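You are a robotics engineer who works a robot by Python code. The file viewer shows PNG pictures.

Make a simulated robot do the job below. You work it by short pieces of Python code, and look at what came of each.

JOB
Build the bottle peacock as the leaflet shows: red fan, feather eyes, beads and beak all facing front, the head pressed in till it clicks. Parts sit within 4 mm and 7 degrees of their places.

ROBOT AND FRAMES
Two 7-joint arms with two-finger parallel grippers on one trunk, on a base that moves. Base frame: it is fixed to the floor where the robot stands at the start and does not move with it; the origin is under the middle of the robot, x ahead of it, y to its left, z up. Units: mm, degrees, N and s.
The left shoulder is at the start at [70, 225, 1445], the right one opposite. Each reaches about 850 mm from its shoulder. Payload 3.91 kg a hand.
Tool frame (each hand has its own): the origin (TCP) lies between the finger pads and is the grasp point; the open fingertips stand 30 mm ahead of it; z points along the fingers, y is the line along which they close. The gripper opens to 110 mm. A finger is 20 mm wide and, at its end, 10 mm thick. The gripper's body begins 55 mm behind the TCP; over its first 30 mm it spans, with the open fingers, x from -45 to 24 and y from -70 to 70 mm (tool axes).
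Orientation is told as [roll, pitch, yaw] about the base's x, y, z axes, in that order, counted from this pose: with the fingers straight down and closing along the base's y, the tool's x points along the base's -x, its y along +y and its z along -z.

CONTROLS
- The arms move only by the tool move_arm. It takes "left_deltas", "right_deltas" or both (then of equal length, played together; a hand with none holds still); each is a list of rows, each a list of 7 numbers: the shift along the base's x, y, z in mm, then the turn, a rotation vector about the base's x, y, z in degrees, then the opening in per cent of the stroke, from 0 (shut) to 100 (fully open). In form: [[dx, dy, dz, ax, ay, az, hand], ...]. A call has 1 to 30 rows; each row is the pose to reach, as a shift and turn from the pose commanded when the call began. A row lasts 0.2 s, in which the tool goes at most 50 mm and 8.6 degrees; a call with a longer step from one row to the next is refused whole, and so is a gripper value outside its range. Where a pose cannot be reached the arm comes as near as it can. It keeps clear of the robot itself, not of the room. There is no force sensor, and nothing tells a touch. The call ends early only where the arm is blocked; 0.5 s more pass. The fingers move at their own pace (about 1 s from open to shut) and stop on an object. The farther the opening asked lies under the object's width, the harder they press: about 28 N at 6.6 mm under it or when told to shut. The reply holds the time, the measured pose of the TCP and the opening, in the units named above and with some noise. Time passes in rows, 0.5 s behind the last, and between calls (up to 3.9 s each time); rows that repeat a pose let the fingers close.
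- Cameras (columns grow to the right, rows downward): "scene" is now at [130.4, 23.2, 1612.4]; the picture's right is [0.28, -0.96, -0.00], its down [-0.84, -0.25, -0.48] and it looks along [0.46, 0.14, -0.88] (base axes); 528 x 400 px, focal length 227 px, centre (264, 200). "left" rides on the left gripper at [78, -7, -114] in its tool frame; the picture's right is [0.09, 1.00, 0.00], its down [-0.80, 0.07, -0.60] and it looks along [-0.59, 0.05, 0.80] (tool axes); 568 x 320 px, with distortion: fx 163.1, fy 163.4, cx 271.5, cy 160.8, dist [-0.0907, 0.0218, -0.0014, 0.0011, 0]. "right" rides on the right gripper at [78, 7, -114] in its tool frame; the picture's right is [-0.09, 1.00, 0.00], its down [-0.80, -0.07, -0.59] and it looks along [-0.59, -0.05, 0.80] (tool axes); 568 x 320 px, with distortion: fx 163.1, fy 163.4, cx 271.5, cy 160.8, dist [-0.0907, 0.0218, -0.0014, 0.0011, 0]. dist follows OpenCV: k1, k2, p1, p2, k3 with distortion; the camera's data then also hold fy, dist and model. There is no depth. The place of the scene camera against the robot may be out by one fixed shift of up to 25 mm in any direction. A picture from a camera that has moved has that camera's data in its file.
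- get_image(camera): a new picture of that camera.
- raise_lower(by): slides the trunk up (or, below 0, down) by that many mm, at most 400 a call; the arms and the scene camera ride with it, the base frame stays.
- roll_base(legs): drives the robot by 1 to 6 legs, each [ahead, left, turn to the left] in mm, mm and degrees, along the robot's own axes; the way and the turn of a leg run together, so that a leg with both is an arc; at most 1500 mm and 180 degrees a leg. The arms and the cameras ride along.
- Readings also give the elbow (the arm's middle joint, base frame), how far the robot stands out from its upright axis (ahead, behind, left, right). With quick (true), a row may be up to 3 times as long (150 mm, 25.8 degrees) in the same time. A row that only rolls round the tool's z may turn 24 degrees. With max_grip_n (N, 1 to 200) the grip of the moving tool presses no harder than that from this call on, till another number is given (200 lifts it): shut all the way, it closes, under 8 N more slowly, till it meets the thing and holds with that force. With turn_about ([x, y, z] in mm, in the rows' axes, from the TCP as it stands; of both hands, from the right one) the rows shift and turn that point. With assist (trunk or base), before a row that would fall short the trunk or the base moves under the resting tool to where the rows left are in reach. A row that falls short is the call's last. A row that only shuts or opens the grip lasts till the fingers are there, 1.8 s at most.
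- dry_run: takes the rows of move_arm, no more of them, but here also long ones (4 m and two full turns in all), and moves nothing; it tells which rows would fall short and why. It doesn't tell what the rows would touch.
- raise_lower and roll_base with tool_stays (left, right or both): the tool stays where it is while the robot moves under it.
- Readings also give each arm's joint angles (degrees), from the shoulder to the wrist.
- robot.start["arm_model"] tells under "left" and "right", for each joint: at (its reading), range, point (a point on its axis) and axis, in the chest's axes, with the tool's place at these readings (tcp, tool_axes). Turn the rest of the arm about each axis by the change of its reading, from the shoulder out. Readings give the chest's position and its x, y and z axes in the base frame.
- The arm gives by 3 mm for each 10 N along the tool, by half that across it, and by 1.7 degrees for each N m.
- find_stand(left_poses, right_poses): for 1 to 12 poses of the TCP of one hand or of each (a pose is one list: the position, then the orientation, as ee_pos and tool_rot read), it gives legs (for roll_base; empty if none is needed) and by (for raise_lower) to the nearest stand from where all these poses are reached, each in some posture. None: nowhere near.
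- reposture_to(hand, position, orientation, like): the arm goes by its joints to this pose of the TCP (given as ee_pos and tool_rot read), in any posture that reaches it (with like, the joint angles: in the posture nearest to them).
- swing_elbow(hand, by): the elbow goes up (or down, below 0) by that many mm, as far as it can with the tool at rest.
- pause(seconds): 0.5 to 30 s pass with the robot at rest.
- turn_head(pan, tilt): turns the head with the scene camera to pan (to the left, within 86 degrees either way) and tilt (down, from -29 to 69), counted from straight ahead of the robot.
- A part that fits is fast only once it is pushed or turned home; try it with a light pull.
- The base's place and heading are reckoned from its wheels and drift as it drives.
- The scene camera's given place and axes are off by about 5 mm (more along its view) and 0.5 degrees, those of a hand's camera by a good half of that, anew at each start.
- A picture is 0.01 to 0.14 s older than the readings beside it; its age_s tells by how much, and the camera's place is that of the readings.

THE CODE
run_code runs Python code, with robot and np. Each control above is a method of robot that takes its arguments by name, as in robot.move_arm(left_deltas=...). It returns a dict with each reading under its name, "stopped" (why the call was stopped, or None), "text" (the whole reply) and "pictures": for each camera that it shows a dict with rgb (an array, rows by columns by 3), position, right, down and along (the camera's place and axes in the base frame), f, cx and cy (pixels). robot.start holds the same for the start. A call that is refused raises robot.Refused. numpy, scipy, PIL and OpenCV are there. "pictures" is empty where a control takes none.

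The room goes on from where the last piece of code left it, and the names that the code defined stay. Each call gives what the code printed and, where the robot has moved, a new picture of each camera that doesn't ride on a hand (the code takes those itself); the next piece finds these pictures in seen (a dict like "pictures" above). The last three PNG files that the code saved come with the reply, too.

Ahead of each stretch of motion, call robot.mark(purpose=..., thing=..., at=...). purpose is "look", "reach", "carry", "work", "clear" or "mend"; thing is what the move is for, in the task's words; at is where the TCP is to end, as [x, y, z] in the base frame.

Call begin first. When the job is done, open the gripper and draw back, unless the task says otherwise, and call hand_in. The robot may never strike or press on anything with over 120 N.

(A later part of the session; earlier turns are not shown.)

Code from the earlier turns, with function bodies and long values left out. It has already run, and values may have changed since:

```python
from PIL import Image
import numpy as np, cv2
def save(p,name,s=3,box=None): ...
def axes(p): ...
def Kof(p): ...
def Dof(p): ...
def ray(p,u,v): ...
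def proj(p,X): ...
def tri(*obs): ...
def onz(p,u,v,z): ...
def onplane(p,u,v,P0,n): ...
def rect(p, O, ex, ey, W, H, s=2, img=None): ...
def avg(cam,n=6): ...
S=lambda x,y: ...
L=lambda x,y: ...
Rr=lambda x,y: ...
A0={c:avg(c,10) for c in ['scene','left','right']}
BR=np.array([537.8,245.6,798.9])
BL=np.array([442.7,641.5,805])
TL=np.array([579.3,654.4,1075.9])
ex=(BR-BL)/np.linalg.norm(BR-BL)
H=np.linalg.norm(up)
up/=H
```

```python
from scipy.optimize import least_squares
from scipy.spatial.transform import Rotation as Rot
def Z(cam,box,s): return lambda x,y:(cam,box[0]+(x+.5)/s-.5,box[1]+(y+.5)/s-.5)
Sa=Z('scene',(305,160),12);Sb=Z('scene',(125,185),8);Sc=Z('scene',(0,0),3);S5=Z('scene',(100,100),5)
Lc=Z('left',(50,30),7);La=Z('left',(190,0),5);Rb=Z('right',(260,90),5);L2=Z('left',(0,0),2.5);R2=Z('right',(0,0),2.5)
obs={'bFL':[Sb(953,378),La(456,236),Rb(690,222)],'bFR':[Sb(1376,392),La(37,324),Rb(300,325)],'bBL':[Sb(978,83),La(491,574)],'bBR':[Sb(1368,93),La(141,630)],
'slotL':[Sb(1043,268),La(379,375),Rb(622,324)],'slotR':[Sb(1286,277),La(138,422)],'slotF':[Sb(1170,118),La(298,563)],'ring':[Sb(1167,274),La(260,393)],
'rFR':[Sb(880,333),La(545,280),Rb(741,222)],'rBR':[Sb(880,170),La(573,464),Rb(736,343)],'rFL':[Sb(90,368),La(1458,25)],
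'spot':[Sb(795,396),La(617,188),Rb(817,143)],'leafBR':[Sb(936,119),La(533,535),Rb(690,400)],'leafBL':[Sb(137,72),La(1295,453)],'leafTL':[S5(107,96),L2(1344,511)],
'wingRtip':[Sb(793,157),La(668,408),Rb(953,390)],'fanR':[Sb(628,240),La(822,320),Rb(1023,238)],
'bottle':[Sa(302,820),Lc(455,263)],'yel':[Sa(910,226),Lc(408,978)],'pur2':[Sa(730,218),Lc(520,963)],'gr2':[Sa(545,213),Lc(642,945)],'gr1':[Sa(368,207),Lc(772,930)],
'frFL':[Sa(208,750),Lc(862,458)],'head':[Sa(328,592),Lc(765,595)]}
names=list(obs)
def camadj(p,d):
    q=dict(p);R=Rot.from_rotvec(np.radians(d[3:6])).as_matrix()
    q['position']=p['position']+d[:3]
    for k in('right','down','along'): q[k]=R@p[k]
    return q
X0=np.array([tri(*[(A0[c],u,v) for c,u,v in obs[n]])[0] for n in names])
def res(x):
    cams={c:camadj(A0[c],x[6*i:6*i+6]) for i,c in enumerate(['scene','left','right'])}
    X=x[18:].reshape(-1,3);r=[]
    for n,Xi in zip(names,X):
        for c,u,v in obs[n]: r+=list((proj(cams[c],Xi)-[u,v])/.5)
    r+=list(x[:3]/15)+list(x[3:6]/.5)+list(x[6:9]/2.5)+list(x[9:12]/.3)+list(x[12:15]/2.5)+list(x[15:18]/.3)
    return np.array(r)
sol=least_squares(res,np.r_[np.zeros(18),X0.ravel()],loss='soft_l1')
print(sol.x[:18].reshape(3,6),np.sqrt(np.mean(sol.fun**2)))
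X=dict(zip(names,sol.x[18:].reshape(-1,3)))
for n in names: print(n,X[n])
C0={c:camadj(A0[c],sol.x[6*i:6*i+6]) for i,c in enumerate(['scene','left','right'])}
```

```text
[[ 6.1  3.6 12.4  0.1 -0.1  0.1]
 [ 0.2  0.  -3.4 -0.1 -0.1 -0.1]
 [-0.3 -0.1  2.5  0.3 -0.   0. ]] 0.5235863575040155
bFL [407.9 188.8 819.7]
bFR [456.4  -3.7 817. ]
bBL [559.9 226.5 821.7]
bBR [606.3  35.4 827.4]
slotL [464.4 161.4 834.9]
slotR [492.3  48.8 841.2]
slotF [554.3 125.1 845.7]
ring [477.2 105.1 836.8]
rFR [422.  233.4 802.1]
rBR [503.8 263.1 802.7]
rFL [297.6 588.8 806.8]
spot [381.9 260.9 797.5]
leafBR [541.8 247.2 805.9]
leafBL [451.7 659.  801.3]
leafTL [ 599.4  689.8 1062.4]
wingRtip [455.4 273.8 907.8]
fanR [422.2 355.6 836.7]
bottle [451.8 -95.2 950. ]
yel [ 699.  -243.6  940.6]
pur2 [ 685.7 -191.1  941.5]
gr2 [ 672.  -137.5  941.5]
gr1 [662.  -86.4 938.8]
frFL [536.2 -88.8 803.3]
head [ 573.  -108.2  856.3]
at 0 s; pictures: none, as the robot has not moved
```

```python
yaw=np.radians(14.1)
eV=np.array([np.cos(yaw),np.sin(yaw),0]);eU=np.array([np.sin(yaw),-np.cos(yaw),0]);eZ=np.array([0,0,1.])
def T(X): X=np.asarray(X,float); return np.array([X@eU,X@eV,X[2]])
for n in names: print(n,T(X[n]))
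def S_(t,z): return onz(C0[t[0]],t[1],t[2],z)
for n,t,z in [('tabFR',Lc(77,145),798),('tabBR',Sa(790,88),798),('tabFL',Sc(362,733),798),('tabR2',Sa(940,925),798),('wallfloor',R2(600,215),0),('doorframe',R2(575,160),0),('doorframe2',Sc(1005,960),0),('legFR',R2(620,232),0),('legFL',R2(957,127),0),('leafTR',None,0)]:
    if t: print(n,T(S_(t,z)))
AM=robot.start['arm_model']
def fk(h,q,full=False):
    m=AM[h];R=np.eye(3);t=np.zeros(3);pts=[];axs=[]
    for i in range(7):
        a=np.array(m['axis'][i]);a=a/np.linalg.norm(a);p=np.array(m['point'][i])
        pts.append(R@p+t);axs.append(R@a)
        Ri=Rot.from_rotvec(a*np.radians(q[i]-m['at'][i])).as_matrix()
        t=t+R@(p-Ri@p);R=R@Ri
    tcp=R@np.array(m['tcp'])+t;Rt=R@np.array(m['tool_axes']).T
    return (tcp,Rt,np.array(pts),np.array(axs)) if full else (tcp,Rt)
print(fk('left',[0]*7,True)); print(fk('right',[0]*7,True))
r=robot.dry_run(right_deltas=[[100,0,0,0,0,0,100]]);print(r['text'])
```

```text
bFL [-83.7 441.6 819.7]
bFR [114.8 441.8 817. ]
bBL [-83.2 598.2 821.7]
bBR [113.4 596.6 827.4]
slotL [-43.4 489.7 834.9]
slotR [ 72.6 489.4 841.2]
slotF [ 13.7 568.  845.7]
ring [ 14.3 488.5 836.8]
rFR [-123.6  466.1  802.1]
rBR [-132.4  552.7  802.7]
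rFL [-498.6  432.1  806.8]
spot [-160.   434.   797.5]
leafBR [-107.8  585.7  805.9]
leafBL [-529.1  598.6  801.3]
leafTL [-523.   749.4 1062.4]
wingRtip [-154.6  508.4  907.8]
fanR [-242.1  496.1  836.7]
bottle [202.4 415.  950. ]
yel [406.6 618.6 940.6]
pur2 [352.4 618.5 941.5]
gr2 [297.  618.2 941.5]
gr1 [245.  621.  938.8]
frFL [216.7 498.4 803.3]
head [244.5 529.3 856.3]
tabFR [445.3 352.3 798. ]
tabBR [457.4 779.6 798. ]
tabFL [-545.1  379.7  798. ]
tabR2 [445.2 450.  798. ]
wallfloor [431.7 323.9   0. ]
doorframe [435.2 180.1   0. ]
doorframe2 [449.1 182.2   0. ]
legFR [398.6 383.5   0. ]
legFL [-498.   413.1    0. ]
(array([  68.1,  224.8, -849.5]), array([[-1., -0.,  0.],
       [-0.,  1.,  0.],
       [-0.,  0., -1.]]), array([[  65.7,  154.2,    0.5],
       [  65.7,  224.2,    0.5],
       [  66. ,  224.2,  -89.5],
       [  86.6,  224.4, -299.4],
       [  67.5,  224.6, -584.4],
       [  67.6,  224.6, -659.5],
       [  67.8,  224.7, -714.5]]), array([[ 0., -1., -0.],
       [ 1.,  0.,  0.],
       [-0., -0.,  1.],
       [ 0., -1., -0.],
       [ 1.,  0.,  0.],
       [ 0., -1., -0.],
       [-0., -0.,  1.]]))
(array([  68.3, -225.3, -849.7]), array([[-1., -0.,  0.],
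       [-0.,  1.,  0.],
       [-0.,  0., -1.]]), array([[  65.7, -155.8,    0.3],
       [  65.7, -225.8,    0.3],
       [  66. , -225.8,  -89.7],
       [  86.6, -225.6, -299.7],
       [  67.6, -225.5, -584.8],
       [  67.7, -225.4, -659.8],
       [  67.8, -225.3, -714.8]]), array([[ 0., -1., -0.],
       [-1.,  0., -0.],
       [ 0.,  0., -1.],
       [-0., -1., -0.],
       [-1.,  0., -0.],
       [ 0., -1., -0.],
       [ 0.,  0., -1.]]))
right hand would fall short: row 1 (row 1: the arm would meet the robot's body; short by 50.0 mm and 0.0 degrees; another posture of the arm reaches the last pose; with assist the robot looks for a place from which the rows are in reach)
at 0 s; pictures: scene
```

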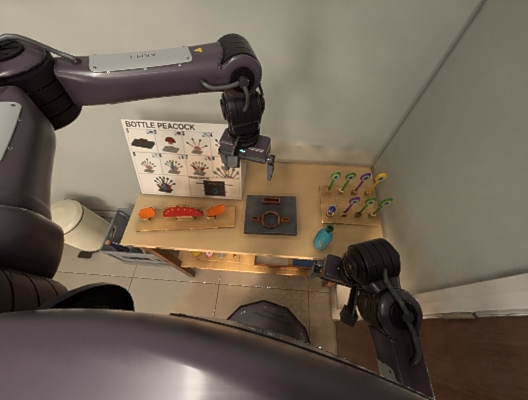

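```python
def frot(a,th):
    K=np.array([[0,-a[2],a[1]],[a[2],0,-a[0]],[-a[1],a[0],0]]);return np.eye(3)+np.sin(th)*K+(1-np.cos(th))*K@K
MM={h:dict(ax=np.array(AM[h]['axis'])/np.linalg.norm(AM[h]['axis'],axis=1)[:,None],pt=np.array(AM[h]['point']),at=np.array(AM[h]['at']),rg=np.array(AM[h]['range']),tcp=np.array(AM[h]['tcp']),R=Rot.from_matrix(np.array(AM[h]['tool_axes']).T).as_matrix()) for h in AM}
def fk(h,q):
    m=MM[h];R=np.eye(3);t=np.zeros(3);pts=np.zeros((7,3));axs=np.zeros((7,3));d=np.radians(np.asarray(q)-m['at'])
    for i in range(7):
        a=m['ax'][i];p=m['pt'][i];pts[i]=R@p+t;axs[i]=R@a
        Ri=frot(a,d[i]);t=t+R@(p-Ri@p);R=R@Ri
    return R@m['tcp']+t,R@m['R'],pts,axs
def ik(h,p,R,q0,it=60,mid=0.0):
    q=np.array(q0,float);rg=MM[h]['rg']
    for k in range(it):
        t,Rt,pts,axs=fk(h,q)
        e=np.r_[p-t,200*Rot.from_matrix(R@Rt.T).as_rotvec()]
        if np.linalg.norm(e)<.3 and (mid==0 or k>25): return q,True
        J=np.vstack([np.cross(axs,t-pts).T,200*axs.T])
        Jp=J.T@np.linalg.inv(J@J.T+100*np.eye(6))
        dq=np.degrees(Jp@e)
        if mid and k<25:
            c=rg.mean(1);w=(rg[:,1]-rg[:,0])/2;g=-mid*((q-c)/w)**3*40
            dq+=(np.eye(7)-Jp@J)@g
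        dq*=min(1,20/np.abs(dq).max());q=np.clip(q+dq,rg[:,0],rg[:,1])
    return q,np.linalg.norm(e)<1
# table-frame helper: coordinates (u right, v back, z)
def B(t): t=np.asarray(t,float); return t[0]*eU+t[1]*eV+t[2]*eZ
def Rtool(cam,tilt=0,pitch=0):
    # cam: 'L','R','F','B' side of the hand camera with fingers down; tilt: wrist to the right (deg); pitch: wrist to the front
    x={'L':-eU,'R':eU,'F':-eV,'B':eV}[cam];z=-eZ;R=np.array([x,np.cross(z,x),z]).T
    return frot(eV,np.radians(tilt))@frot(eU,np.radians(pitch))@R
print(T(-Rtool('L',30)[:,2]),T(-Rtool('F',0,30)[:,2]))
rng=np.random.default_rng(0)
def sols(h,pt,R,stand,n=12):
    u0,v0,hd,zc=stand;Rc=frot(eZ,np.radians(hd));c=B([u0,v0,zc]);out=[]
    rg=MM[h]['rg']
    for i in range(n):
        q,ok=ik(h,Rc.T@(B(pt)-c),Rc.T@R,rng.uniform(rg[:,0]*.7,rg[:,1]*.7),it=60)
        if ok:
            pts=fk(h,q)[2];el=T(Rc@pts[3]+c);mg=np.minimum(q-rg[:,0],rg[:,1]-q).min()
            out.append((q,el,mg,T(Rc@pts[4]+c)))
    return out
def ins(th,r=205): return np.array([14.5+r*np.sin(np.radians(th)),568,845+r*np.cos(np.radians(th))])
poses={'yel':([406,619,945],Rtool('L',-15)),'gr_f':([406,530,945],Rtool('L',-15)),'gr1':([245,620,945],Rtool('L',0)),'p_f':([297,530,945],Rtool('L',0)),
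'i+54':(ins(54),Rtool('L',39)),'i0':(ins(0),Rtool('L',-15)),'i-18':(ins(-18),Rtool('L',-18)),'i-36':(ins(-36),Rtool('L',-36)),'i-54':(ins(-54),Rtool('L',-54)),'i-54b':(ins(-54),Rtool('L',-34)),'head':([244,529,856],Rtool('F')),'headin':([14,488,1030],Rtool('F'))}
import time;t0=time.time()
for st in [(0,0,14.1,1250),(-70,50,14.1,1250),(-70,50,14.1,1350)]:
    print(st)
    for n,(pt,R) in poses.items():
        s=sols('right',pt,R,st)
        if s:
            b=max(s,key=lambda x:x[2]);print('  ',n,len(s),b[0].round(),'el',b[1].round(),'mg',round(b[2]),'elu',round(min(x[1][0] for x in s)),round(max(x[1][0] for x in s)))
        else: print('  ',n,'none')
print(time.time()-t0)
```

```text
[0.5 0.  0.9] [-0.  -0.5  0.9]
(0, 0, 14.1, 1250)
   yel 6 [103.  -6. 134.  58.  42.  40. -67.] el [ 210.  361. 1305.] mg 13 elu 210 355
   gr_f 3 [116. -11. 143.  88.  26.  30. -85.] el [ 180.  338. 1368.] mg 4 elu 180 312
   gr1 7 [104. -16. 135.  59.  60.  32. -46.] el [ 158.  353. 1308.] mg 7 elu 143 255
   p_f 2 [ 100.   46. -113.   83.  -75.    9. -143.] el [ 429.  285. 1281.] mg 9 elu 381 429
   i+54 1 [  96.   45. -114.   77.  -45.   40. -136.] el [ 426.  289. 1266.] mg 33 elu 426 426
   i0 none
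   i-18 none
   i-36 none
   i-54 none
   i-54b none
   head 7 [ 77.  40. -94.  76. -75.  -7. 126.] el [ 402.  303. 1194.] mg 9 elu 175 402
   headin 1 [ 103.   12. -100.   84.  -84.   14.  162.] el [ 269.  356. 1316.] mg 0 elu 269 269
(-70, 50, 14.1, 1250)
   yel 9 [109.  -0. 137.  70.  32.  35. -84.] el [ 168.  405. 1333.] mg 10 elu 168 330
   gr_f 9 [110. -10. 127.  93.  40.  20. -86.] el [ 117.  400. 1342.] mg 13 elu 82 382
   gr1 3 [ 95. -21. 107.  69.  77.  10. -48.] el [  67.  402. 1268.] mg 2 elu 67 341
   p_f 3 [ -53.  132.   26.   97.  -53.   20. -138.] el [ 373.  292. 1360.] mg 13 elu 318 413
   i+54 1 [ -55.  147.    1.   90.   23.   46. -100.] el [ 319.  333. 1379.] mg 0 elu 319 319
   i0 2 [ 116.    5. -120.   78.  -84.   26. -115.] el [ 164.  389. 1375.] mg 0 elu 164 164
   i-18 none
   i-36 none
   i-54 none
   i-54b none
   head 7 [  83.   54. -106.   89.  -69.   -3.  125.] el [ 388.  305. 1223.] mg 15 elu 106 388
   headin 1 [ 105.   28. -100.  105.  -84.   12.  166.] el [ 280.  381. 1318.] mg 0 elu 280 280
(-70, 50, 14.1, 1350)
   yel 12 [ 37.  16.   1.  52.  54. -87.  26.] el [ 237.  306. 1132.] mg 28 elu 165 332
   gr_f 5 [ 12.  17.  19.  86. -16. -97.  84.] el [ 250.  192. 1075.] mg 18 elu 99 379
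   gr1 8 [  29.    7.   -1.   70.   35. -100.   53.] el [ 190.  276. 1098.] mg 15 elu 80 199
   p_f 9 [ 100.   53. -134.   87.  -55.    8. -145.] el [ 385.  309. 1370.] mg 13 elu 57 401
   i+54 2 [  65.   53.  -83.   72.  -62.   28. -162.] el [ 385.  293. 1271.] mg 10 elu 383 385
   i0 2 [  99.    6. -115.   73.  -84.   10. -115.] el [ 172.  413. 1392.] mg 0 elu 172 172
   i-18 3 [ 112.  -17. -142.   69.  -60.   38.  -99.] el [  54.  384. 1441.] mg 5 elu 44 90
   i-36 none
   i-54 none
   i-54b none
   head 6 [ 13.   1.   3.  77.  53. -91. -56.] el [ 164.  202. 1062.] mg 24 elu 57 174
   headin 1 [ 85.  28. -95. 100. -84.  -5. 162.] el [ 280.  389. 1326.] mg 0 elu 280 280
13.571311950683594
at 0 s; pictures: none, as the robot has not moved
```

```python
import os; print(os.cpu_count())
def fkb(h,Q):
    m=MM[h];N=len(Q);R=np.tile(np.eye(3),(N,1,1));t=np.zeros((N,3));pts=np.zeros((N,7,3));axs=np.zeros((N,7,3));d=np.radians(Q-m['at'])
    for i in range(7):
        a=m['ax'][i];p=m['pt'][i];pts[:,i]=R@p+t;axs[:,i]=R@a
        K=np.array([[0,-a[2],a[1]],[a[2],0,-a[0]],[-a[1],a[0],0]])
        Ri=np.eye(3)+np.sin(d[:,i])[:,None,None]*K+(1-np.cos(d[:,i]))[:,None,None]*(K@K)
        t=t+np.einsum('nij,nj->ni',R,p-Ri@p);R=R@Ri
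    return R@m['tcp']+t,R@m['R'],pts,axs
def ikb(h,Pp,Rr_,Q,it=45):
    rg=MM[h]['rg'];Q=Q.copy()
    for k in range(it):
        t,Rt,pts,axs=fkb(h,Q)
        e=np.c_[Pp-t,200*Rot.from_matrix(Rr_@Rt.transpose(0,2,1)).as_rotvec()]
        J=np.concatenate([np.cross(axs,t[:,None]-pts),200*axs],2).transpose(0,2,1)
        dq=np.einsum('nji,nj->ni',J,np.linalg.solve(J@J.transpose(0,2,1)+100*np.eye(6),e[...,None])[...,0])
        blk=((Q<=rg[:,0]+1e-6)&(dq<0))|((Q>=rg[:,1]-1e-6)&(dq>0));J=J*(~blk)[:,None,:]
        dq=np.degrees(np.einsum('nji,nj->ni',J,np.linalg.solve(J@J.transpose(0,2,1)+100*np.eye(6),e[...,None])[...,0]))
        dq*=np.minimum(1,25/(np.abs(dq).max(1)+1e-9))[:,None];Q=np.clip(Q+dq,rg[:,0],rg[:,1])
    return Q,np.linalg.norm(e,axis=1)<1,pts
def survey(h,poses,stand,n=60,show=True,umax=385):
    u0,v0,hd,zc=stand;Rc=frot(eZ,np.radians(hd));c=B([u0,v0,zc]);rg=MM[h]['rg']
    Pp=np.repeat([Rc.T@(B(p)-c) for p,R in poses.values()],n,0);RR=np.repeat([Rc.T@R for p,R in poses.values()],n,0)
    lo=rg[:,0].copy();hi=rg[:,1].copy();hi[1]=80;lo[0]=-20;hi[0]=130
    Q,ok,pts=ikb(h,Pp,RR,rng.uniform(lo*.8,hi*.8,(len(Pp),7)))
    el=(pts[:,3]@Rc.T+c)@np.array([eU,eV,eZ]).T;mg=np.minimum(Q-rg[:,0],rg[:,1]-Q)[:,:6].min(1);mg=np.minimum(mg,172-abs(Q[:,6]))
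    ok&=(el[:,0]<umax)&(Q[:,1]<100);out={}
    for i,nm in enumerate(poses):
        s=np.arange(i*n,(i+1)*n);s=s[ok[s]]
        if len(s):
            b=s[mg[s].argmax()];out[nm]=round(mg[b])
            if show: print('  ',nm,len(s),Q[b].round(),'el',el[b].round(),'mg',round(mg[b]),'elu',el[s,0].min().round(),el[s,0].max().round())
        else:
            out[nm]=-99
            if show: print('  ',nm,'none')
    return out
t0=time.time();print(list(poses))
for hd in(14.1,30):
  for u0 in(0,-100,-200):
    for zc in(1444,1380):
        st=(u0,70,hd,zc);print(st,list(survey('right',poses,st,40,False).values()))
print(time.time()-t0)
```

```text
2
['yel', 'gr_f', 'gr1', 'p_f', 'i+54', 'i0', 'i-18', 'i-36', 'i-54', 'i-54b', 'head', 'headin']
(0, 70, 14.1, 1444) [36, 31, 29, 24, 9, 10, 8, -99, -99, -99, 36, 10]
(0, 70, 14.1, 1380) [25, 18, 24, 14, 6, 1, -99, -99, -99, -99, 25, 3]
(-100, 70, 14.1, 1444) [40, 35, 29, 26, 18, 15, 10, 5, -99, -99, 39, 12]
(-100, 70, 14.1, 1380) [33, 24, 19, 16, 19, 12, 6, -99, -99, 3, 26, 6]
(-200, 70, 14.1, 1444) [-99, 43, 37, 30, 16, 6, 10, 3, 3, 11, 44, 16]
(-200, 70, 14.1, 1380) [36, 34, 26, 25, 14, 12, 4, 2, -99, 1, 30, 10]
(0, 70, 30, 1444) [35, 31, 26, 23, 7, 7, 10, 3, -99, -99, 36, 10]
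(0, 70, 30, 1380) [23, 19, 17, 13, 6, 15, 10, -99, -99, 3, 25, 1]
(-100, 70, 30, 1444) [40, 37, 28, 25, 13, 7, 12, 0, 1, 11, 41, 11]
(-100, 70, 30, 1380) [32, 29, 20, 25, 19, 6, 0, 2, -99, 0, 36, 5]
(-200, 70, 30, 1444) [35, 44, 33, 28, 14, 5, 12, 6, 3, 5, 47, 11]
(-200, 70, 30, 1380) [38, 30, 20, 15, 5, 9, 6, 2, -99, 0, 39, 2]
4.85528039932251
at 0 s; pictures: none, as the robot has not moved
```

```python
pl={'g245_-10':([245,620,945],Rtool('L',-10)),'g245_-25':([245,620,945],Rtool('L',-25)),'g297_-25':([297,620,945],Rtool('L',-25)),'p297_-20':([297,530,945],Rtool('L',-20)),'g352f_-30':([352,530,945],Rtool('L',-30)),
'i-54_-79':(ins(-54),Rtool('L',-79)),'i-36_-56':(ins(-36),Rtool('L',-56)),'i-18_-43':(ins(-18),Rtool('L',-43)),
'fanR':([-325,492,890],Rtool('R',0)),'fanin':([14,568,915],Rtool('R',0)),'fanL':([-325,492,890],Rtool('L',0)),'faninL':([14,568,915],Rtool('L',0)),
'wingfar':([-440,478,880],Rtool('L',20)),'wingfar_in':([-65,490,905],Rtool('R',-20)),'wingnear':([-175,505,880],Rtool('L',0)),'wingnear_in':([95,490,905],Rtool('L',0))}
for st in [(0,70,14.1,1444),(-100,70,14.1,1444),(0,70,0,1444)]:
    print(st);survey('left',pl,st,60)
pr=dict(poses);pr['g245_+25']=([245,620,955],Rtool('L',25));pr['i-54_-29']=(ins(-54),Rtool('L',-29));pr['i-36_-16']=(ins(-36),Rtool('L',-16))
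for st in [(-150,70,14.1,1444),(-150,70,25,1444)]:
    print(st);survey('right',pr,st,100)
```

```text
(0, 70, 14.1, 1444)
   g245_-10 none
   g245_-25 none
   g297_-25 none
   p297_-20 none
   g352f_-30 none
   i-54_-79 47 [ 48.  34. -97.  43.  -6.  73.  39.] el [-374.  328. 1268.] mg 41 elu -374.0 -177.0
   i-36_-56 42 [ 59.  44. -93.  74. -33.  35.  32.] el [-419.  332. 1326.] mg 51 elu -419.0 -117.0
   i-18_-43 43 [  71.   39. -101.   84.  -36.   19.   46.] el [-398.  366. 1361.] mg 46 elu -399.0 -110.0
   fanR 47 [  1.   9.  16.  79. -49. -79. 122.] el [-277.  163. 1150.] mg 32 elu -448.0 -121.0
   fanin 43 [  62.   -5.  -99.   39.  -64.  -12. -137.] el [-179.  397. 1303.] mg 18 elu -190.0 -101.0
   fanL 50 [  63.   51. -108.   79.  -48.   -9.   28.] el [-444.  315. 1345.] mg 36 elu -448.0 -122.0
   faninL 37 [ 45.  -3. -54.  39. -64. -52.  14.] el [-190.  355. 1242.] mg 20 elu -190.0 -101.0
   wingfar 51 [ -0.  32.  -5.  75. -38. -70. -49.] el [-381.  155. 1189.] mg 45 elu -455.0 -127.0
   wingfar_in 48 [  63.   30. -109.   82.  -39.   -5. -133.] el [-359.  372. 1316.] mg 38 elu -367.0 -108.0
   wingnear 37 [  66.   29. -116.   76.  -49.  -11.   47.] el [-355.  381. 1329.] mg 31 elu -370.0 -115.0
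   wingnear_in 37 [ 39.  -9. -61.  45. -63. -57.  25.] el [-158.  328. 1224.] mg 14 elu -159.0 -96.0
(-100, 70, 14.1, 1444)
   g245_-10 none
   g245_-25 none
   g297_-25 none
   p297_-20 none
   g352f_-30 none
   i-54_-79 54 [ 48.  27. -99.  48.   0.  61.  45.] el [-445.  339. 1259.] mg 46 elu -445.0 -236.0
   i-36_-56 30 [ 59.  34. -94.  74. -28.  27.  40.] el [-474.  359. 1311.] mg 53 elu -474.0 -242.0
   i-18_-43 29 [ 65.  25. -93.  78. -40.  11.  48.] el [-435.  390. 1329.] mg 44 elu -435.0 -308.0
   fanR 48 [  64.   40. -110.   81.  -51.  -14. -140.] el [-501.  351. 1332.] mg 32 elu -509.0 -213.0
   fanin 39 [ 39. -21. -35.  28. -23. -69. 152.] el [-205.  323. 1242.] mg 2 elu -205.0 -195.0
   fanL 37 [  2.   9.   0.  81. -52. -79. -39.] el [-371.  166. 1149.] mg 32 elu -509.0 -242.0
   faninL 35 [ 40. -21. -36.  27. -24. -69. -27.] el [-205.  324. 1243.] mg 2 elu -205.0 -195.0
   wingfar 45 [ -1.  26. -13.  82. -31. -79. -46.] el [-451.  154. 1172.] mg 36 elu -522.0 -220.0
   wingfar_in 49 [  57.   16. -100.   72.  -45.  -12. -132.] el [-387.  380. 1281.] mg 39 elu -390.0 -204.0
   wingnear 47 [ 16.   7. -29.  68. -54. -72. -10.] el [-354.  237. 1163.] mg 30 elu -399.0 -205.0
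   wingnear_in none
(0, 70, 0, 1444)
   g245_-10 none
   g245_-25 41 [ 50. -19. -10.  13. -25. -48. -34.] el [ -49.  387. 1278.] mg 4 elu -50.0 -24.0
   g297_-25 none
   p297_-20 37 [ 44. -20. -39.  26. -38. -47.   1.] el [ -39.  359. 1257.] mg 3 elu -42.0 -18.0
   g352f_-30 none
   i-54_-79 42 [ 30.  50. -68.  53. -33.  68.  14.] el [-388.  347. 1270.] mg 47 elu -397.0 -262.0
   i-36_-56 30 [ 44.  65. -81.  86. -26.  33.  34.] el [-432.  352. 1343.] mg 58 elu -432.0 -339.0
   i-18_-43 49 [ 57.  61. -86.  96. -36.  14.  44.] el [-414.  383. 1358.] mg 48 elu -414.0 -72.0
   fanR 56 [ -8.   5.  37.  86. -53. -79. 120.] el [-246.  173. 1148.] mg 28 elu -454.0 -73.0
   fanin 51 [  72.   16. -117.   66.  -54.   -3. -113.] el [-197.  473. 1347.] mg 30 elu -225.0 -61.0
   fanL 51 [  50.   70. -100.   89.  -42.  -11.   28.] el [-447.  342. 1366.] mg 42 elu -454.0 -88.0
   faninL 36 [  72.   16. -116.   66.  -55.   -4.   66.] el [-199.  472. 1344.] mg 29 elu -225.0 -61.0
   wingfar 51 [-20.  27.  20.  83. -34. -69. -55.] el [-359.  154. 1191.] mg 46 elu -459.0 -100.0
   wingfar_in 49 [  58.   49. -106.   94.  -34.  -10. -132.] el [-368.  410. 1328.] mg 40 elu -381.0 -100.0
   wingnear 44 [ 53.  51. -99.  87. -50. -20.  44.] el [-377.  399. 1321.] mg 34 elu -387.0 -35.0
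   wingnear_in 40 [  69.    5. -117.   67.  -56.   -8.   79.] el [-140.  459. 1330.] mg 28 elu -178.0 -66.0
(-150, 70, 14.1, 1444)
   yel 93 [ 36.  24.   9.  35.   1. -70.  67.] el [ 202.  312. 1235.] mg 33 elu 175.0 236.0
   gr_f 84 [ 13.  29.  18.  62. -34. -75.  99.] el [ 225.  213. 1195.] mg 40 elu 102.0 318.0
   gr1 81 [ 30.  18.  13.  48. -47. -78. 117.] el [ 173.  295. 1208.] mg 37 elu 82.0 239.0
   p_f 78 [ 19.   6.  23.  69.  51. -87.  16.] el [ 113.  249. 1168.] mg 28 elu 57.0 321.0
   i+54 80 [  76.   49. -129.   60.  -22.   50. -149.] el [ 292.  336. 1383.] mg 18 elu 67.0 293.0
   i0 50 [  96.   15. -129.   82.  -68.    5. -114.] el [ 139.  429. 1466.] mg 16 elu 43.0 170.0
   i-18 54 [  94.    2. -129.   73.  -70.    9. -109.] el [  69.  436. 1451.] mg 14 elu 26.0 106.0
   i-36 69 [  35.   -4.  -54.   60.    1. -112.  132.] el [  38.  318. 1208.] mg 3 elu -46.0 40.0
   i-54 none
   i-54b 70 [  38.  -14.  -53.   40.   -3. -101.  139.] el [ -15.  323. 1227.] mg 9 elu -57.0 -15.0
   head 78 [ 12.  19.  12.  57. -43. -68.  25.] el [ 175.  216. 1172.] mg 41 elu 43.0 275.0
   headin 52 [  -3.    1.  -10.  108.    1. -105.    9.] el [  76.  141. 1144.] mg 10 elu -32.0 260.0
   g245_+25 69 [ 48.  10.  41.  29.  45. -86.  13.] el [ 139.  363. 1258.] mg 27 elu 130.0 246.0
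   i-54_-29 75 [  35.  -12.  -50.   47.   -3. -100.  137.] el [  -1.  315. 1215.] mg 11 elu -57.0 -1.0
   i-36_-16 77 [  88.   -8. -130.   61.  -69.   11. -109.] el [  20.  430. 1421.] mg 15 elu -12.0 57.0
(-150, 70, 25, 1444)
   yel 83 [ 19.  34.  23.  46. -22. -72.  88.] el [ 211.  307. 1219.] mg 43 elu 143.0 255.0
   gr_f 81 [ -0.  31.  36.  66. -45. -73. 107.] el [ 219.  223. 1194.] mg 39 elu 79.0 323.0
   gr1 82 [ 24.   9.  29.  60.  49. -84.  22.] el [  87.  323. 1183.] mg 31 elu 40.0 268.0
   p_f 84 [ 12.   8.  36.  75.  56. -89.   8.] el [  97.  263. 1159.] mg 26 elu 37.0 326.0
   i+54 69 [  74.   67. -126.   68.  -22.   46. -151.] el [ 300.  351. 1396.] mg 21 elu 40.0 304.0
   i0 53 [ 102.   29. -137.   95.  -63.    4. -107.] el [ 140.  464. 1489.] mg 10 elu 41.0 185.0
   i-18 57 [  92.   20. -124.   85.  -74.    1. -105.] el [  92.  476. 1445.] mg 10 elu 37.0 122.0
   i-36 14 [  86.  -13. -144.   55.  -79.   20. -103.] el [ -74.  444. 1408.] mg 3 elu -79.0 -64.0
   i-54 58 [  42.  -16.  -67.   23.   25. -109.  120.] el [ -75.  353. 1241.] mg 6 elu -109.0 -57.0
   i-54b 55 [  31.   -1.  -47.   58.    1. -108.  138.] el [  10.  337. 1194.] mg 7 elu -103.0 10.0
   head 79 [ 49.  61. -98.  66. -41.  -1. 107.] el [ 284.  344. 1335.] mg 43 elu 14.0 287.0
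   headin 52 [ -11.   -1.    3.  116.   -2. -105.    9.] el [  61.  138. 1146.] mg 10 elu -50.0 269.0
   g245_+25 78 [ 32.  22.  60.  37. -60. -92. 103.] el [ 158.  353. 1221.] mg 23 elu 102.0 266.0
   i-54_-29 75 [  28.    1.  -44.   63.    2. -106.  136.] el [  19.  328. 1187.] mg 9 elu -95.0 20.0
   i-36_-16 53 [  91.    9. -130.   76.  -67.    7. -101.] el [  32.  477. 1437.] mg 17 elu -9.0 77.0
at 0 s; pictures: none, as the robot has not moved
```

```python
pL={'g245':([245,620,945],Rtool('L',-20)),'g297':([297,620,945],Rtool('L',-40)),'p297':([297,530,945],Rtool('L',-25)),
'i-54':(ins(-54),Rtool('L',-74)),'i-36':(ins(-36),Rtool('L',-61)),'i-18':(ins(-18),Rtool('L',-58)),
'fanL':([-325,492,890],Rtool('L',0)),'faninL':([14,568,915],Rtool('L',0)),'wfar':([-440,478,880],Rtool('L',20)),'wfar_in':([-65,490,905],Rtool('R',-20)),'wnear_in':([95,490,905],Rtool('L',0))}
pR={'yel':([406,619,945],Rtool('L',-5)),'g406':([406,530,945],Rtool('L',-5)),'p352':([352,620,945],Rtool('L',0)),'i+54':(ins(54),Rtool('L',49)),'i+36':(ins(36),Rtool('L',36)),'i+18':(ins(18),Rtool('L',18)),'i0':(ins(0),Rtool('L',-5)),'bot':([202,415,930],Rtool('F')),'head':([244,529,856],Rtool('F')),'headin':([14,488,1030],Rtool('F'))}
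print(list(pL),list(pR))
for hd in(5,-5,-15):
  for u0 in(50,0,-50):
    for zc in(1444,1350):
        st=(u0,90,hd,zc);print(st,list(survey('left',pL,st,40,False).values()),list(survey('right',pR,st,40,False).values()))
p=C0['scene'];print('base front',T(onz(p,790/3,902/3,0)),T(onz(p,790/3,902/3,200)),T(onz(C0['right'],735/2.5,130/2.5,0)),T(onz(C0['right'],735/2.5,130/2.5,200)))
```

```text
['g245', 'g297', 'p297', 'i-54', 'i-36', 'i-18', 'fanL', 'faninL', 'wfar', 'wfar_in', 'wnear_in'] ['yel', 'g406', 'p352', 'i+54', 'i+36', 'i+18', 'i0', 'bot', 'head', 'headin']
(50, 90, 5, 1444) [8, 9, 15, 47, 54, 53, 42, 30, 49, 33, 27] [29, 27, 31, 4, -99, 31, 5, 26, 32, 12]
(50, 90, 5, 1350) [19, 23, 21, 54, 48, 41, 29, 24, 30, 34, 26] [16, 11, 14, 0, 0, 16, 6, 11, 22, 2]
(0, 90, 5, 1444) [-99, -99, 1, 54, 55, 52, 40, 26, 43, 33, 22] [38, 30, 34, 6, 5, 33, 13, 27, 31, 11]
(0, 90, 5, 1350) [4, 9, 9, 61, 45, 40, 27, 15, 28, 31, 16] [18, 12, 15, 0, -99, 29, 13, 11, 22, 6]
(-50, 90, 5, 1444) [-99, -99, -99, 60, 58, 53, 37, 22, 42, 40, 17] [35, 29, 37, 22, 27, 32, 18, 25, 36, 10]
(-50, 90, 5, 1350) [-99, -99, -99, 58, 45, 40, 27, 18, 25, 33, 16] [22, 13, 17, -99, 10, 21, 6, 11, 24, 4]
(50, 90, -5, 1444) [30, 31, 31, 49, 56, 46, 50, 30, 48, 33, 29] [26, 28, 23, 9, 3, 17, -99, 26, 26, 6]
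(50, 90, -5, 1350) [36, 40, 35, 54, 41, 35, 38, 21, 44, 28, 22] [23, 12, 17, 0, -99, 21, -99, 11, 19, 4]
(0, 90, -5, 1444) [16, 17, 19, 55, 53, 46, 47, 29, 45, 40, 27] [27, 29, 25, 25, 29, 26, 2, 26, 30, 11]
(0, 90, -5, 1350) [26, 30, 25, 55, 39, 34, 34, 20, 36, 30, 17] [27, 14, 21, 0, 10, 26, 1, 11, 20, 6]
(-50, 90, -5, 1444) [1, -99, 4, 62, 52, 46, 44, 27, 37, 43, 23] [19, 36, 22, 25, 27, 12, 7, 25, 32, 16]
(-50, 90, -5, 1350) [12, 16, 14, 53, 39, 34, 31, 24, 28, 32, 22] [31, 16, 27, 15, 33, 29, 8, 11, 27, 3]
(50, 90, -15, 1444) [39, 49, 45, 47, 52, 41, 51, 32, 50, 30, 32] [-99, 25, -99, 16, 16, 2, -99, 22, 12, -99]
(50, 90, -15, 1350) [34, 48, 40, 43, 20, 20, 21, 18, 29, 24, 25] [15, 15, 11, 1, 4, 6, -99, 11, 16, -99]
(0, 90, -15, 1444) [33, 38, 36, 54, 48, 40, 46, 27, 54, 31, 28] [-99, 28, -99, 17, 20, 10, -99, 23, 16, 4]
(0, 90, -15, 1350) [30, 47, 38, 53, 34, 29, 18, 16, 27, 23, 25] [18, 17, 15, 23, 23, 10, -99, 11, 22, 2]
(-50, 90, -15, 1444) [23, 25, 24, 61, 47, 41, 43, 27, 49, 41, 27] [-99, 29, -99, 8, 23, 16, -99, 23, 19, 9]
(-50, 90, -15, 1350) [25, 37, 26, 48, 32, 27, 27, 23, 33, 26, 22] [17, 21, 17, 21, 30, 9, -99, 22, 25, 6]
base front [ -6.5 273.3   0. ] [ -4.8 256.8 200. ] [ 34.1 253.9   0. ] [ 55.1 240.1 200. ]
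at 0 s; pictures: none, as the robot has not moved
```

```python
from PIL import ImageDraw
def rectgrid(p,O,ex,ey,x0,x1,y0,y1,s=5,step=20,img=None,grid=True):
    # plane through O; x right, y UP along ey
    im=Image.fromarray(rect(p,np.asarray(O)+x0*ex+y1*ey,ex,-ey,x1-x0,y1-y0,s,img));d=ImageDraw.Draw(im)
    if grid:
      for x in np.arange(np.ceil(x0/step)*step,x1,step):
        for y in np.arange(np.ceil(y0/step)*step,y1,step):
            X_=(x-x0)*s;Y_=(y1-y)*s;d.line([X_-3,Y_,X_+3,Y_],fill=(255,255,255));d.line([X_,Y_-3,X_,Y_+3],fill=(255,255,255))
        d.text(((x-x0)*s+2,2),f'{x:g}',fill=(255,255,0))
      for y in np.arange(np.ceil(y0/step)*step,y1,step): d.text((2,(y1-y)*s),f'{y:g}',fill=(255,255,0))
    return im
def stack(ims,name,hor=False):
    if hor: W=sum(i.width for i in ims);H=max(i.height for i in ims)
    else: W=max(i.width for i in ims);H=sum(i.height for i in ims)
    o=Image.new('RGB',(W,H));k=0
    for i in ims:
        o.paste(i,(k,0) if hor else (0,k));k+=i.width if hor else i.height
    o.save(name)
a=np.radians(5.2);rU=np.cos(a)*eU+np.sin(a)*eV;rV=np.cross(eZ,rU)
O=B([-242,494,0])
stack([rectgrid(C0[c],O,rU,eZ,-260,130,790,940,3.6) for c in('scene','right')],'a.png')
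stack([rectgrid(C0[c],B([0,620,0]),eU,eZ,200,450,790,990,3.6) for c in('scene','left')],'b.png')
```

```text
at 0 s; pictures: a.png, b.png
```

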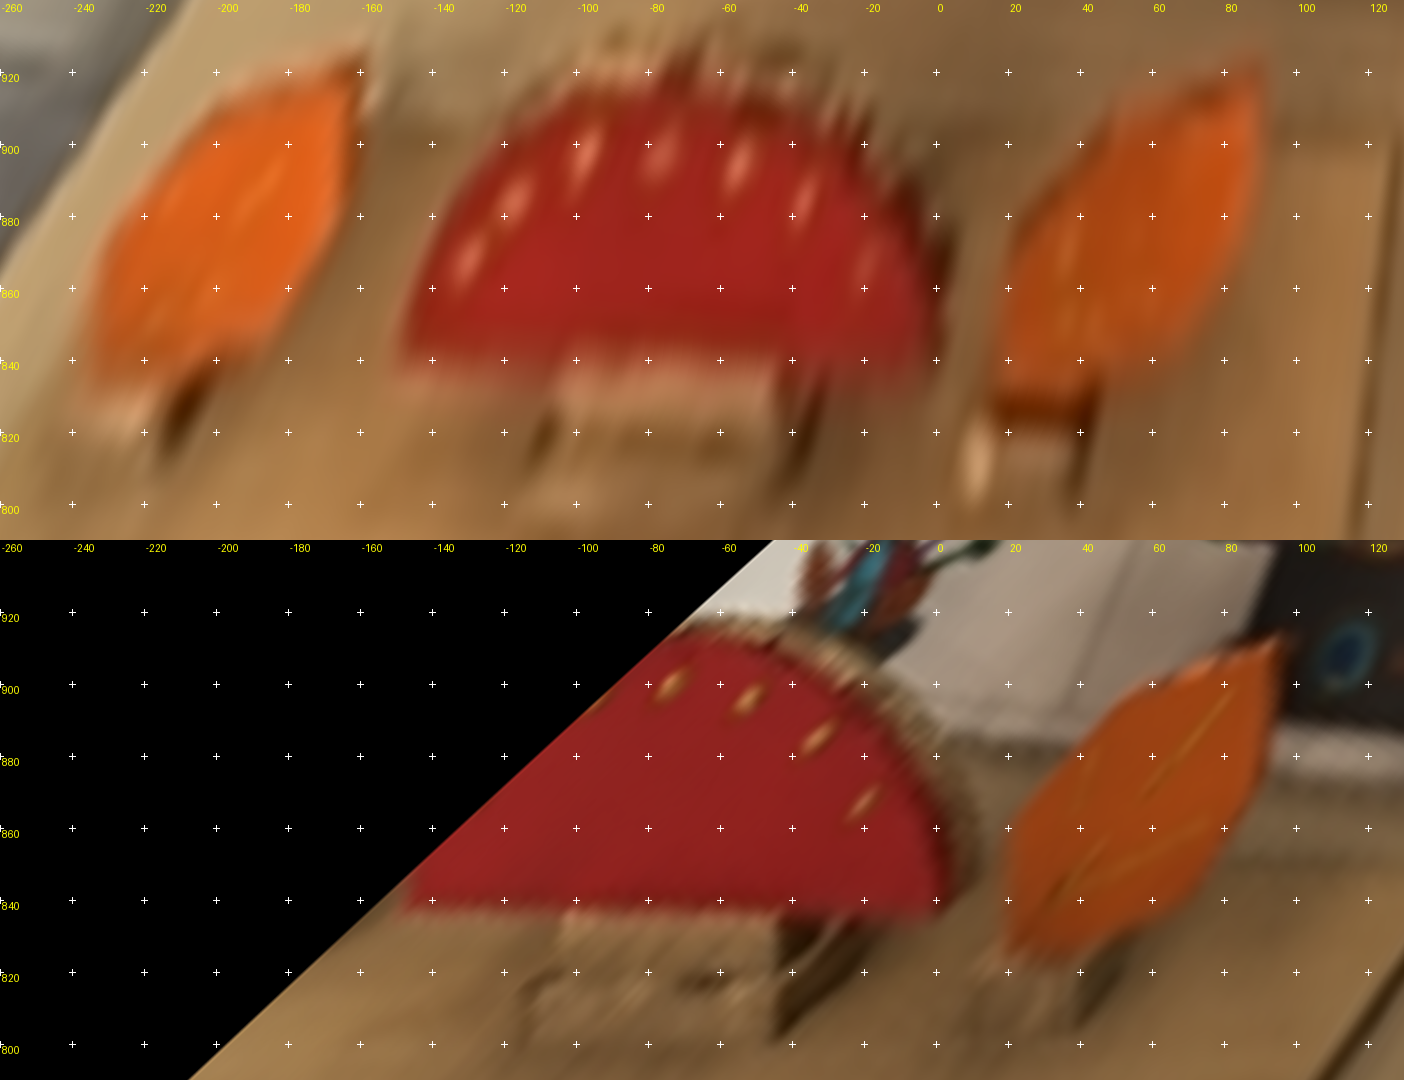

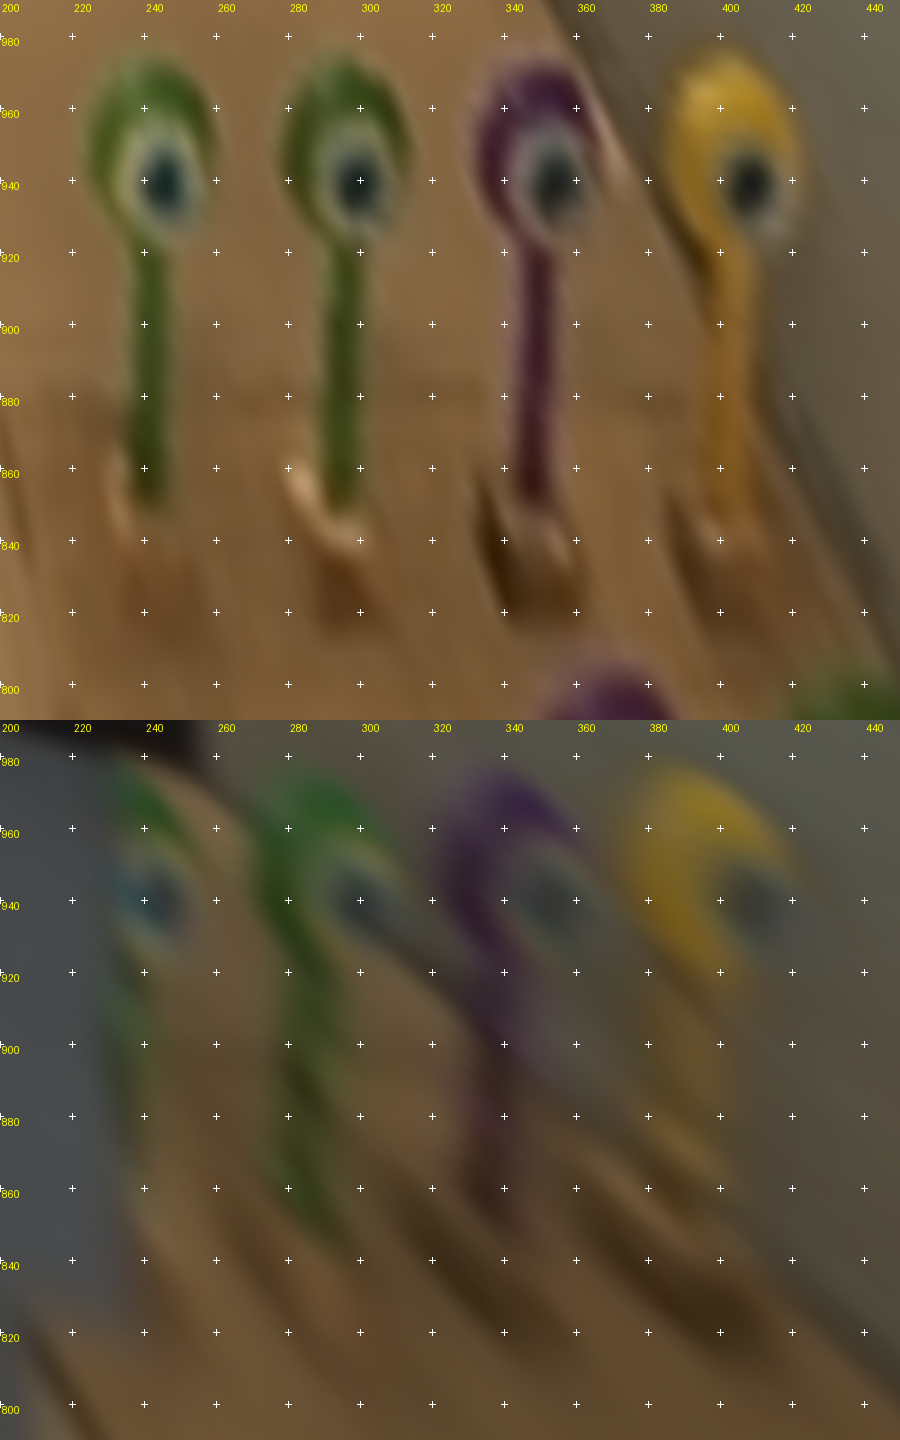

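```python
def ins(th,r=215): return np.array([14.5+r*np.sin(np.radians(th)),568,852+r*np.cos(np.radians(th))])
pL={'g245':([242,627,950],Rtool('L',-20)),'g352f':([348,535,950],Rtool('L',-30)),'g406f':([402,535,950],Rtool('L',-30)),'yel':([402,627,950],Rtool('L',-30)),'yelup':([402,627,1010],Rtool('L',-30)),
'i-60':(ins(-60),Rtool('L',-80)),'i-40':(ins(-40),Rtool('L',-70)),'i0':(ins(0),Rtool('L',-30)),'i20':(ins(20),Rtool('L',-10)),'i40':(ins(40),Rtool('L',10)),'i60':(ins(60),Rtool('L',30)),
'fanL':([-317,495,890],Rtool('L',0)),'faninL':([14,568,915],Rtool('L',0)),'wfar':([-440,478,880],Rtool('L',20)),'wfar_in':([-65,490,905],Rtool('R',-20)),'wnear_in':([95,490,905],Rtool('L',0)),'wnear_in20':([95,490,905],Rtool('L',20))}
pR={'obs':([50,400,960],Rtool('F',0,60)),'bot':([202,415,930],Rtool('F',0,20)),'botin':([14,488,980],Rtool('F',0,20)),'head':([244,529,856],Rtool('F',0,20)),'headin':([14,488,1030],Rtool('F',0,20)),'i60':(ins(60),Rtool('L',55)),'i40':(ins(40),Rtool('L',40)),'g406':([406,530,945],Rtool('L',-5))}
print(list(pL),list(pR))
for hd in(-10,-20,-30):
  for u0 in(100,50,0):
    for zc in(1444,1380):
        st=(u0,85,hd,zc);print(st,list(survey('left',pL,st,40,False).values()),list(survey('right',pR,st,40,False).values()))
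```

```text
['g245', 'g352f', 'g406f', 'yel', 'yelup', 'i-60', 'i-40', 'i0', 'i20', 'i40', 'i60', 'fanL', 'faninL', 'wfar', 'wfar_in', 'wnear_in', 'wnear_in20'] ['obs', 'bot', 'botin', 'head', 'headin', 'i60', 'i40', 'g406']
(100, 85, -10, 1444) [32, 41, 30, 18, 27, 27, 52, 32, 29, 18, 7, 58, 32, 57, 32, 28, 18] [22, 35, 8, 27, 8, 8, 6, 22]
(100, 85, -10, 1380) [38, 43, 35, 27, 32, 33, 53, 26, 13, 6, 0, 47, 18, 52, 31, 20, 6] [21, 35, 8, 28, 6, 3, -99, 18]
(50, 85, -10, 1444) [39, 31, 17, -99, 11, 35, 58, 32, 26, 18, 11, 53, 32, 53, 36, 28, 15] [30, 40, 16, 34, 15, 21, 3, 28]
(50, 85, -10, 1380) [35, 35, 23, 11, 18, 42, 50, 27, 26, 16, -99, 42, 24, 49, 31, 19, 7] [29, 35, 14, 34, 13, 4, 0, 19]
(0, 85, -10, 1444) [27, 18, -99, -99, -99, 44, 57, 35, 21, 14, 0, 49, 30, 48, 37, 28, 16] [37, 43, 22, 40, 21, 23, 17, 30]
(0, 85, -10, 1380) [29, 24, 8, -99, 0, 50, 46, 29, 21, 9, 5, 37, 26, 43, 32, 19, 8] [35, 33, 20, 42, 18, 14, 4, 21]
(100, 85, -20, 1444) [33, 52, 45, 40, 45, 24, 34, 26, 22, 6, 5, 55, 37, 47, 21, 32, 19] [20, 31, 0, 17, 0, -99, 3, 14]
(100, 85, -20, 1380) [37, 42, 39, 41, 32, 28, 23, 15, 21, 7, 7, 20, 28, 48, 27, 23, 7] [21, 31, 0, 20, -99, 7, 6, 14]
(50, 85, -20, 1444) [42, 46, 35, 26, 34, 33, 41, 26, 26, 15, 5, 51, 31, 59, 37, 31, 17] [29, 38, 8, 22, 7, -99, 8, 20]
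(50, 85, -20, 1380) [24, 40, 40, 35, 37, 29, 44, 20, 14, 11, 2, 17, 24, 47, 26, 19, 14] [29, 35, 7, 27, 5, 14, 14, 18]
(0, 85, -20, 1444) [37, 36, 22, -99, 18, 42, 53, 29, 25, 19, 14, 46, 30, 55, 37, 29, 15] [36, 45, 14, 26, 13, -99, 12, 22]
(0, 85, -20, 1380) [34, 41, 29, 17, 25, 39, 45, 22, 19, 1, 0, 14, 24, 43, 27, 19, 5] [36, 35, 13, 32, 11, 15, 18, 21]
(100, 85, -30, 1444) [45, 48, 48, 49, 40, 19, 13, 12, 24, 11, 8, 50, 42, 52, 37, 37, 19] [19, 27, -99, 3, -99, -99, -99, 4]
(100, 85, -30, 1380) [40, 37, 46, 47, 34, 19, 4, 8, 17, 11, 6, 18, 32, 44, 4, 27, 9] [21, 26, -99, 11, -99, -99, -99, 6]
(50, 85, -30, 1444) [42, 53, 50, 47, 47, 28, 19, 17, 21, 8, 3, 49, 39, 52, 35, 31, 19] [27, 32, 0, 7, 0, -99, -99, 5]
(50, 85, -30, 1380) [38, 43, 47, 44, 36, 14, 15, 10, 14, 15, 1, 30, 31, 46, 23, 27, 6] [28, 29, 0, 15, -99, -99, -99, 8]
(0, 85, -30, 1444) [43, 51, 40, 32, 42, 33, 27, 23, 28, 18, 5, 46, 22, 50, 34, 33, 14] [34, 37, 7, 10, 6, -99, -99, 2]
(0, 85, -30, 1380) [35, 42, 44, 41, 40, 15, 28, 17, 6, 15, 1, 27, 26, 27, 22, 21, 14] [35, 31, 6, 17, 4, -99, -99, 10]
at 0 s; pictures: none, as the robot has not moved
```

```python
robot.mark(purpose='reach',thing='red fan',at=[float(x) for x in B([-317,497,895])])
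r=robot.roll_base(legs=[[99,-22,-15]]);print(r['text'])
A1={c:avg(c,8) for c in ['scene','left','right']}
save(A1['scene'],'a.png',3);save(A1['left'],'b.png',2.5);save(A1['right'],'c.png',2.5)
```

```text
time: 1.9
left_ee_pos: [609.7, 13.2, 1137.0]
left_tool_rot: [0.0, 0.2, -15.0]
left_finger_gap: 110.0
left_joint angles: [88.1, 40.6, -95.2, 97.1, -83.7, -2.3, 146.5]
left_elbow: [499.7, 279.3, 1435.2]
right_ee_pos: [340.3, -219.1, 1052.0]
right_tool_rot: [-0.1, 0.1, -15.0]
right_finger_gap: 109.8
right_joint angles: [-24.8, 9.1, -22.4, 131.7, -6.1, -105.4, 29.9]
right_elbow: [-11.4, -280.7, 1168.4]
trunk travel left (down, up): [-940.0, 0.0]
robot x, y, heading: [94.8, -30.4, -15.0]
stands out: [543.0, 265.0, 475.0, 331.0]
chest position: [100.6, -35.5, 1445.3]
chest axes: [[0.9661, -0.2582, -0.0041], [0.2582, 0.9661, 0.0], [0.004, -0.001, 1.0]]
head pan, tilt: [16.4, 61.3]
at 2 s; pictures: scene, a.png, b.png, c.png
```

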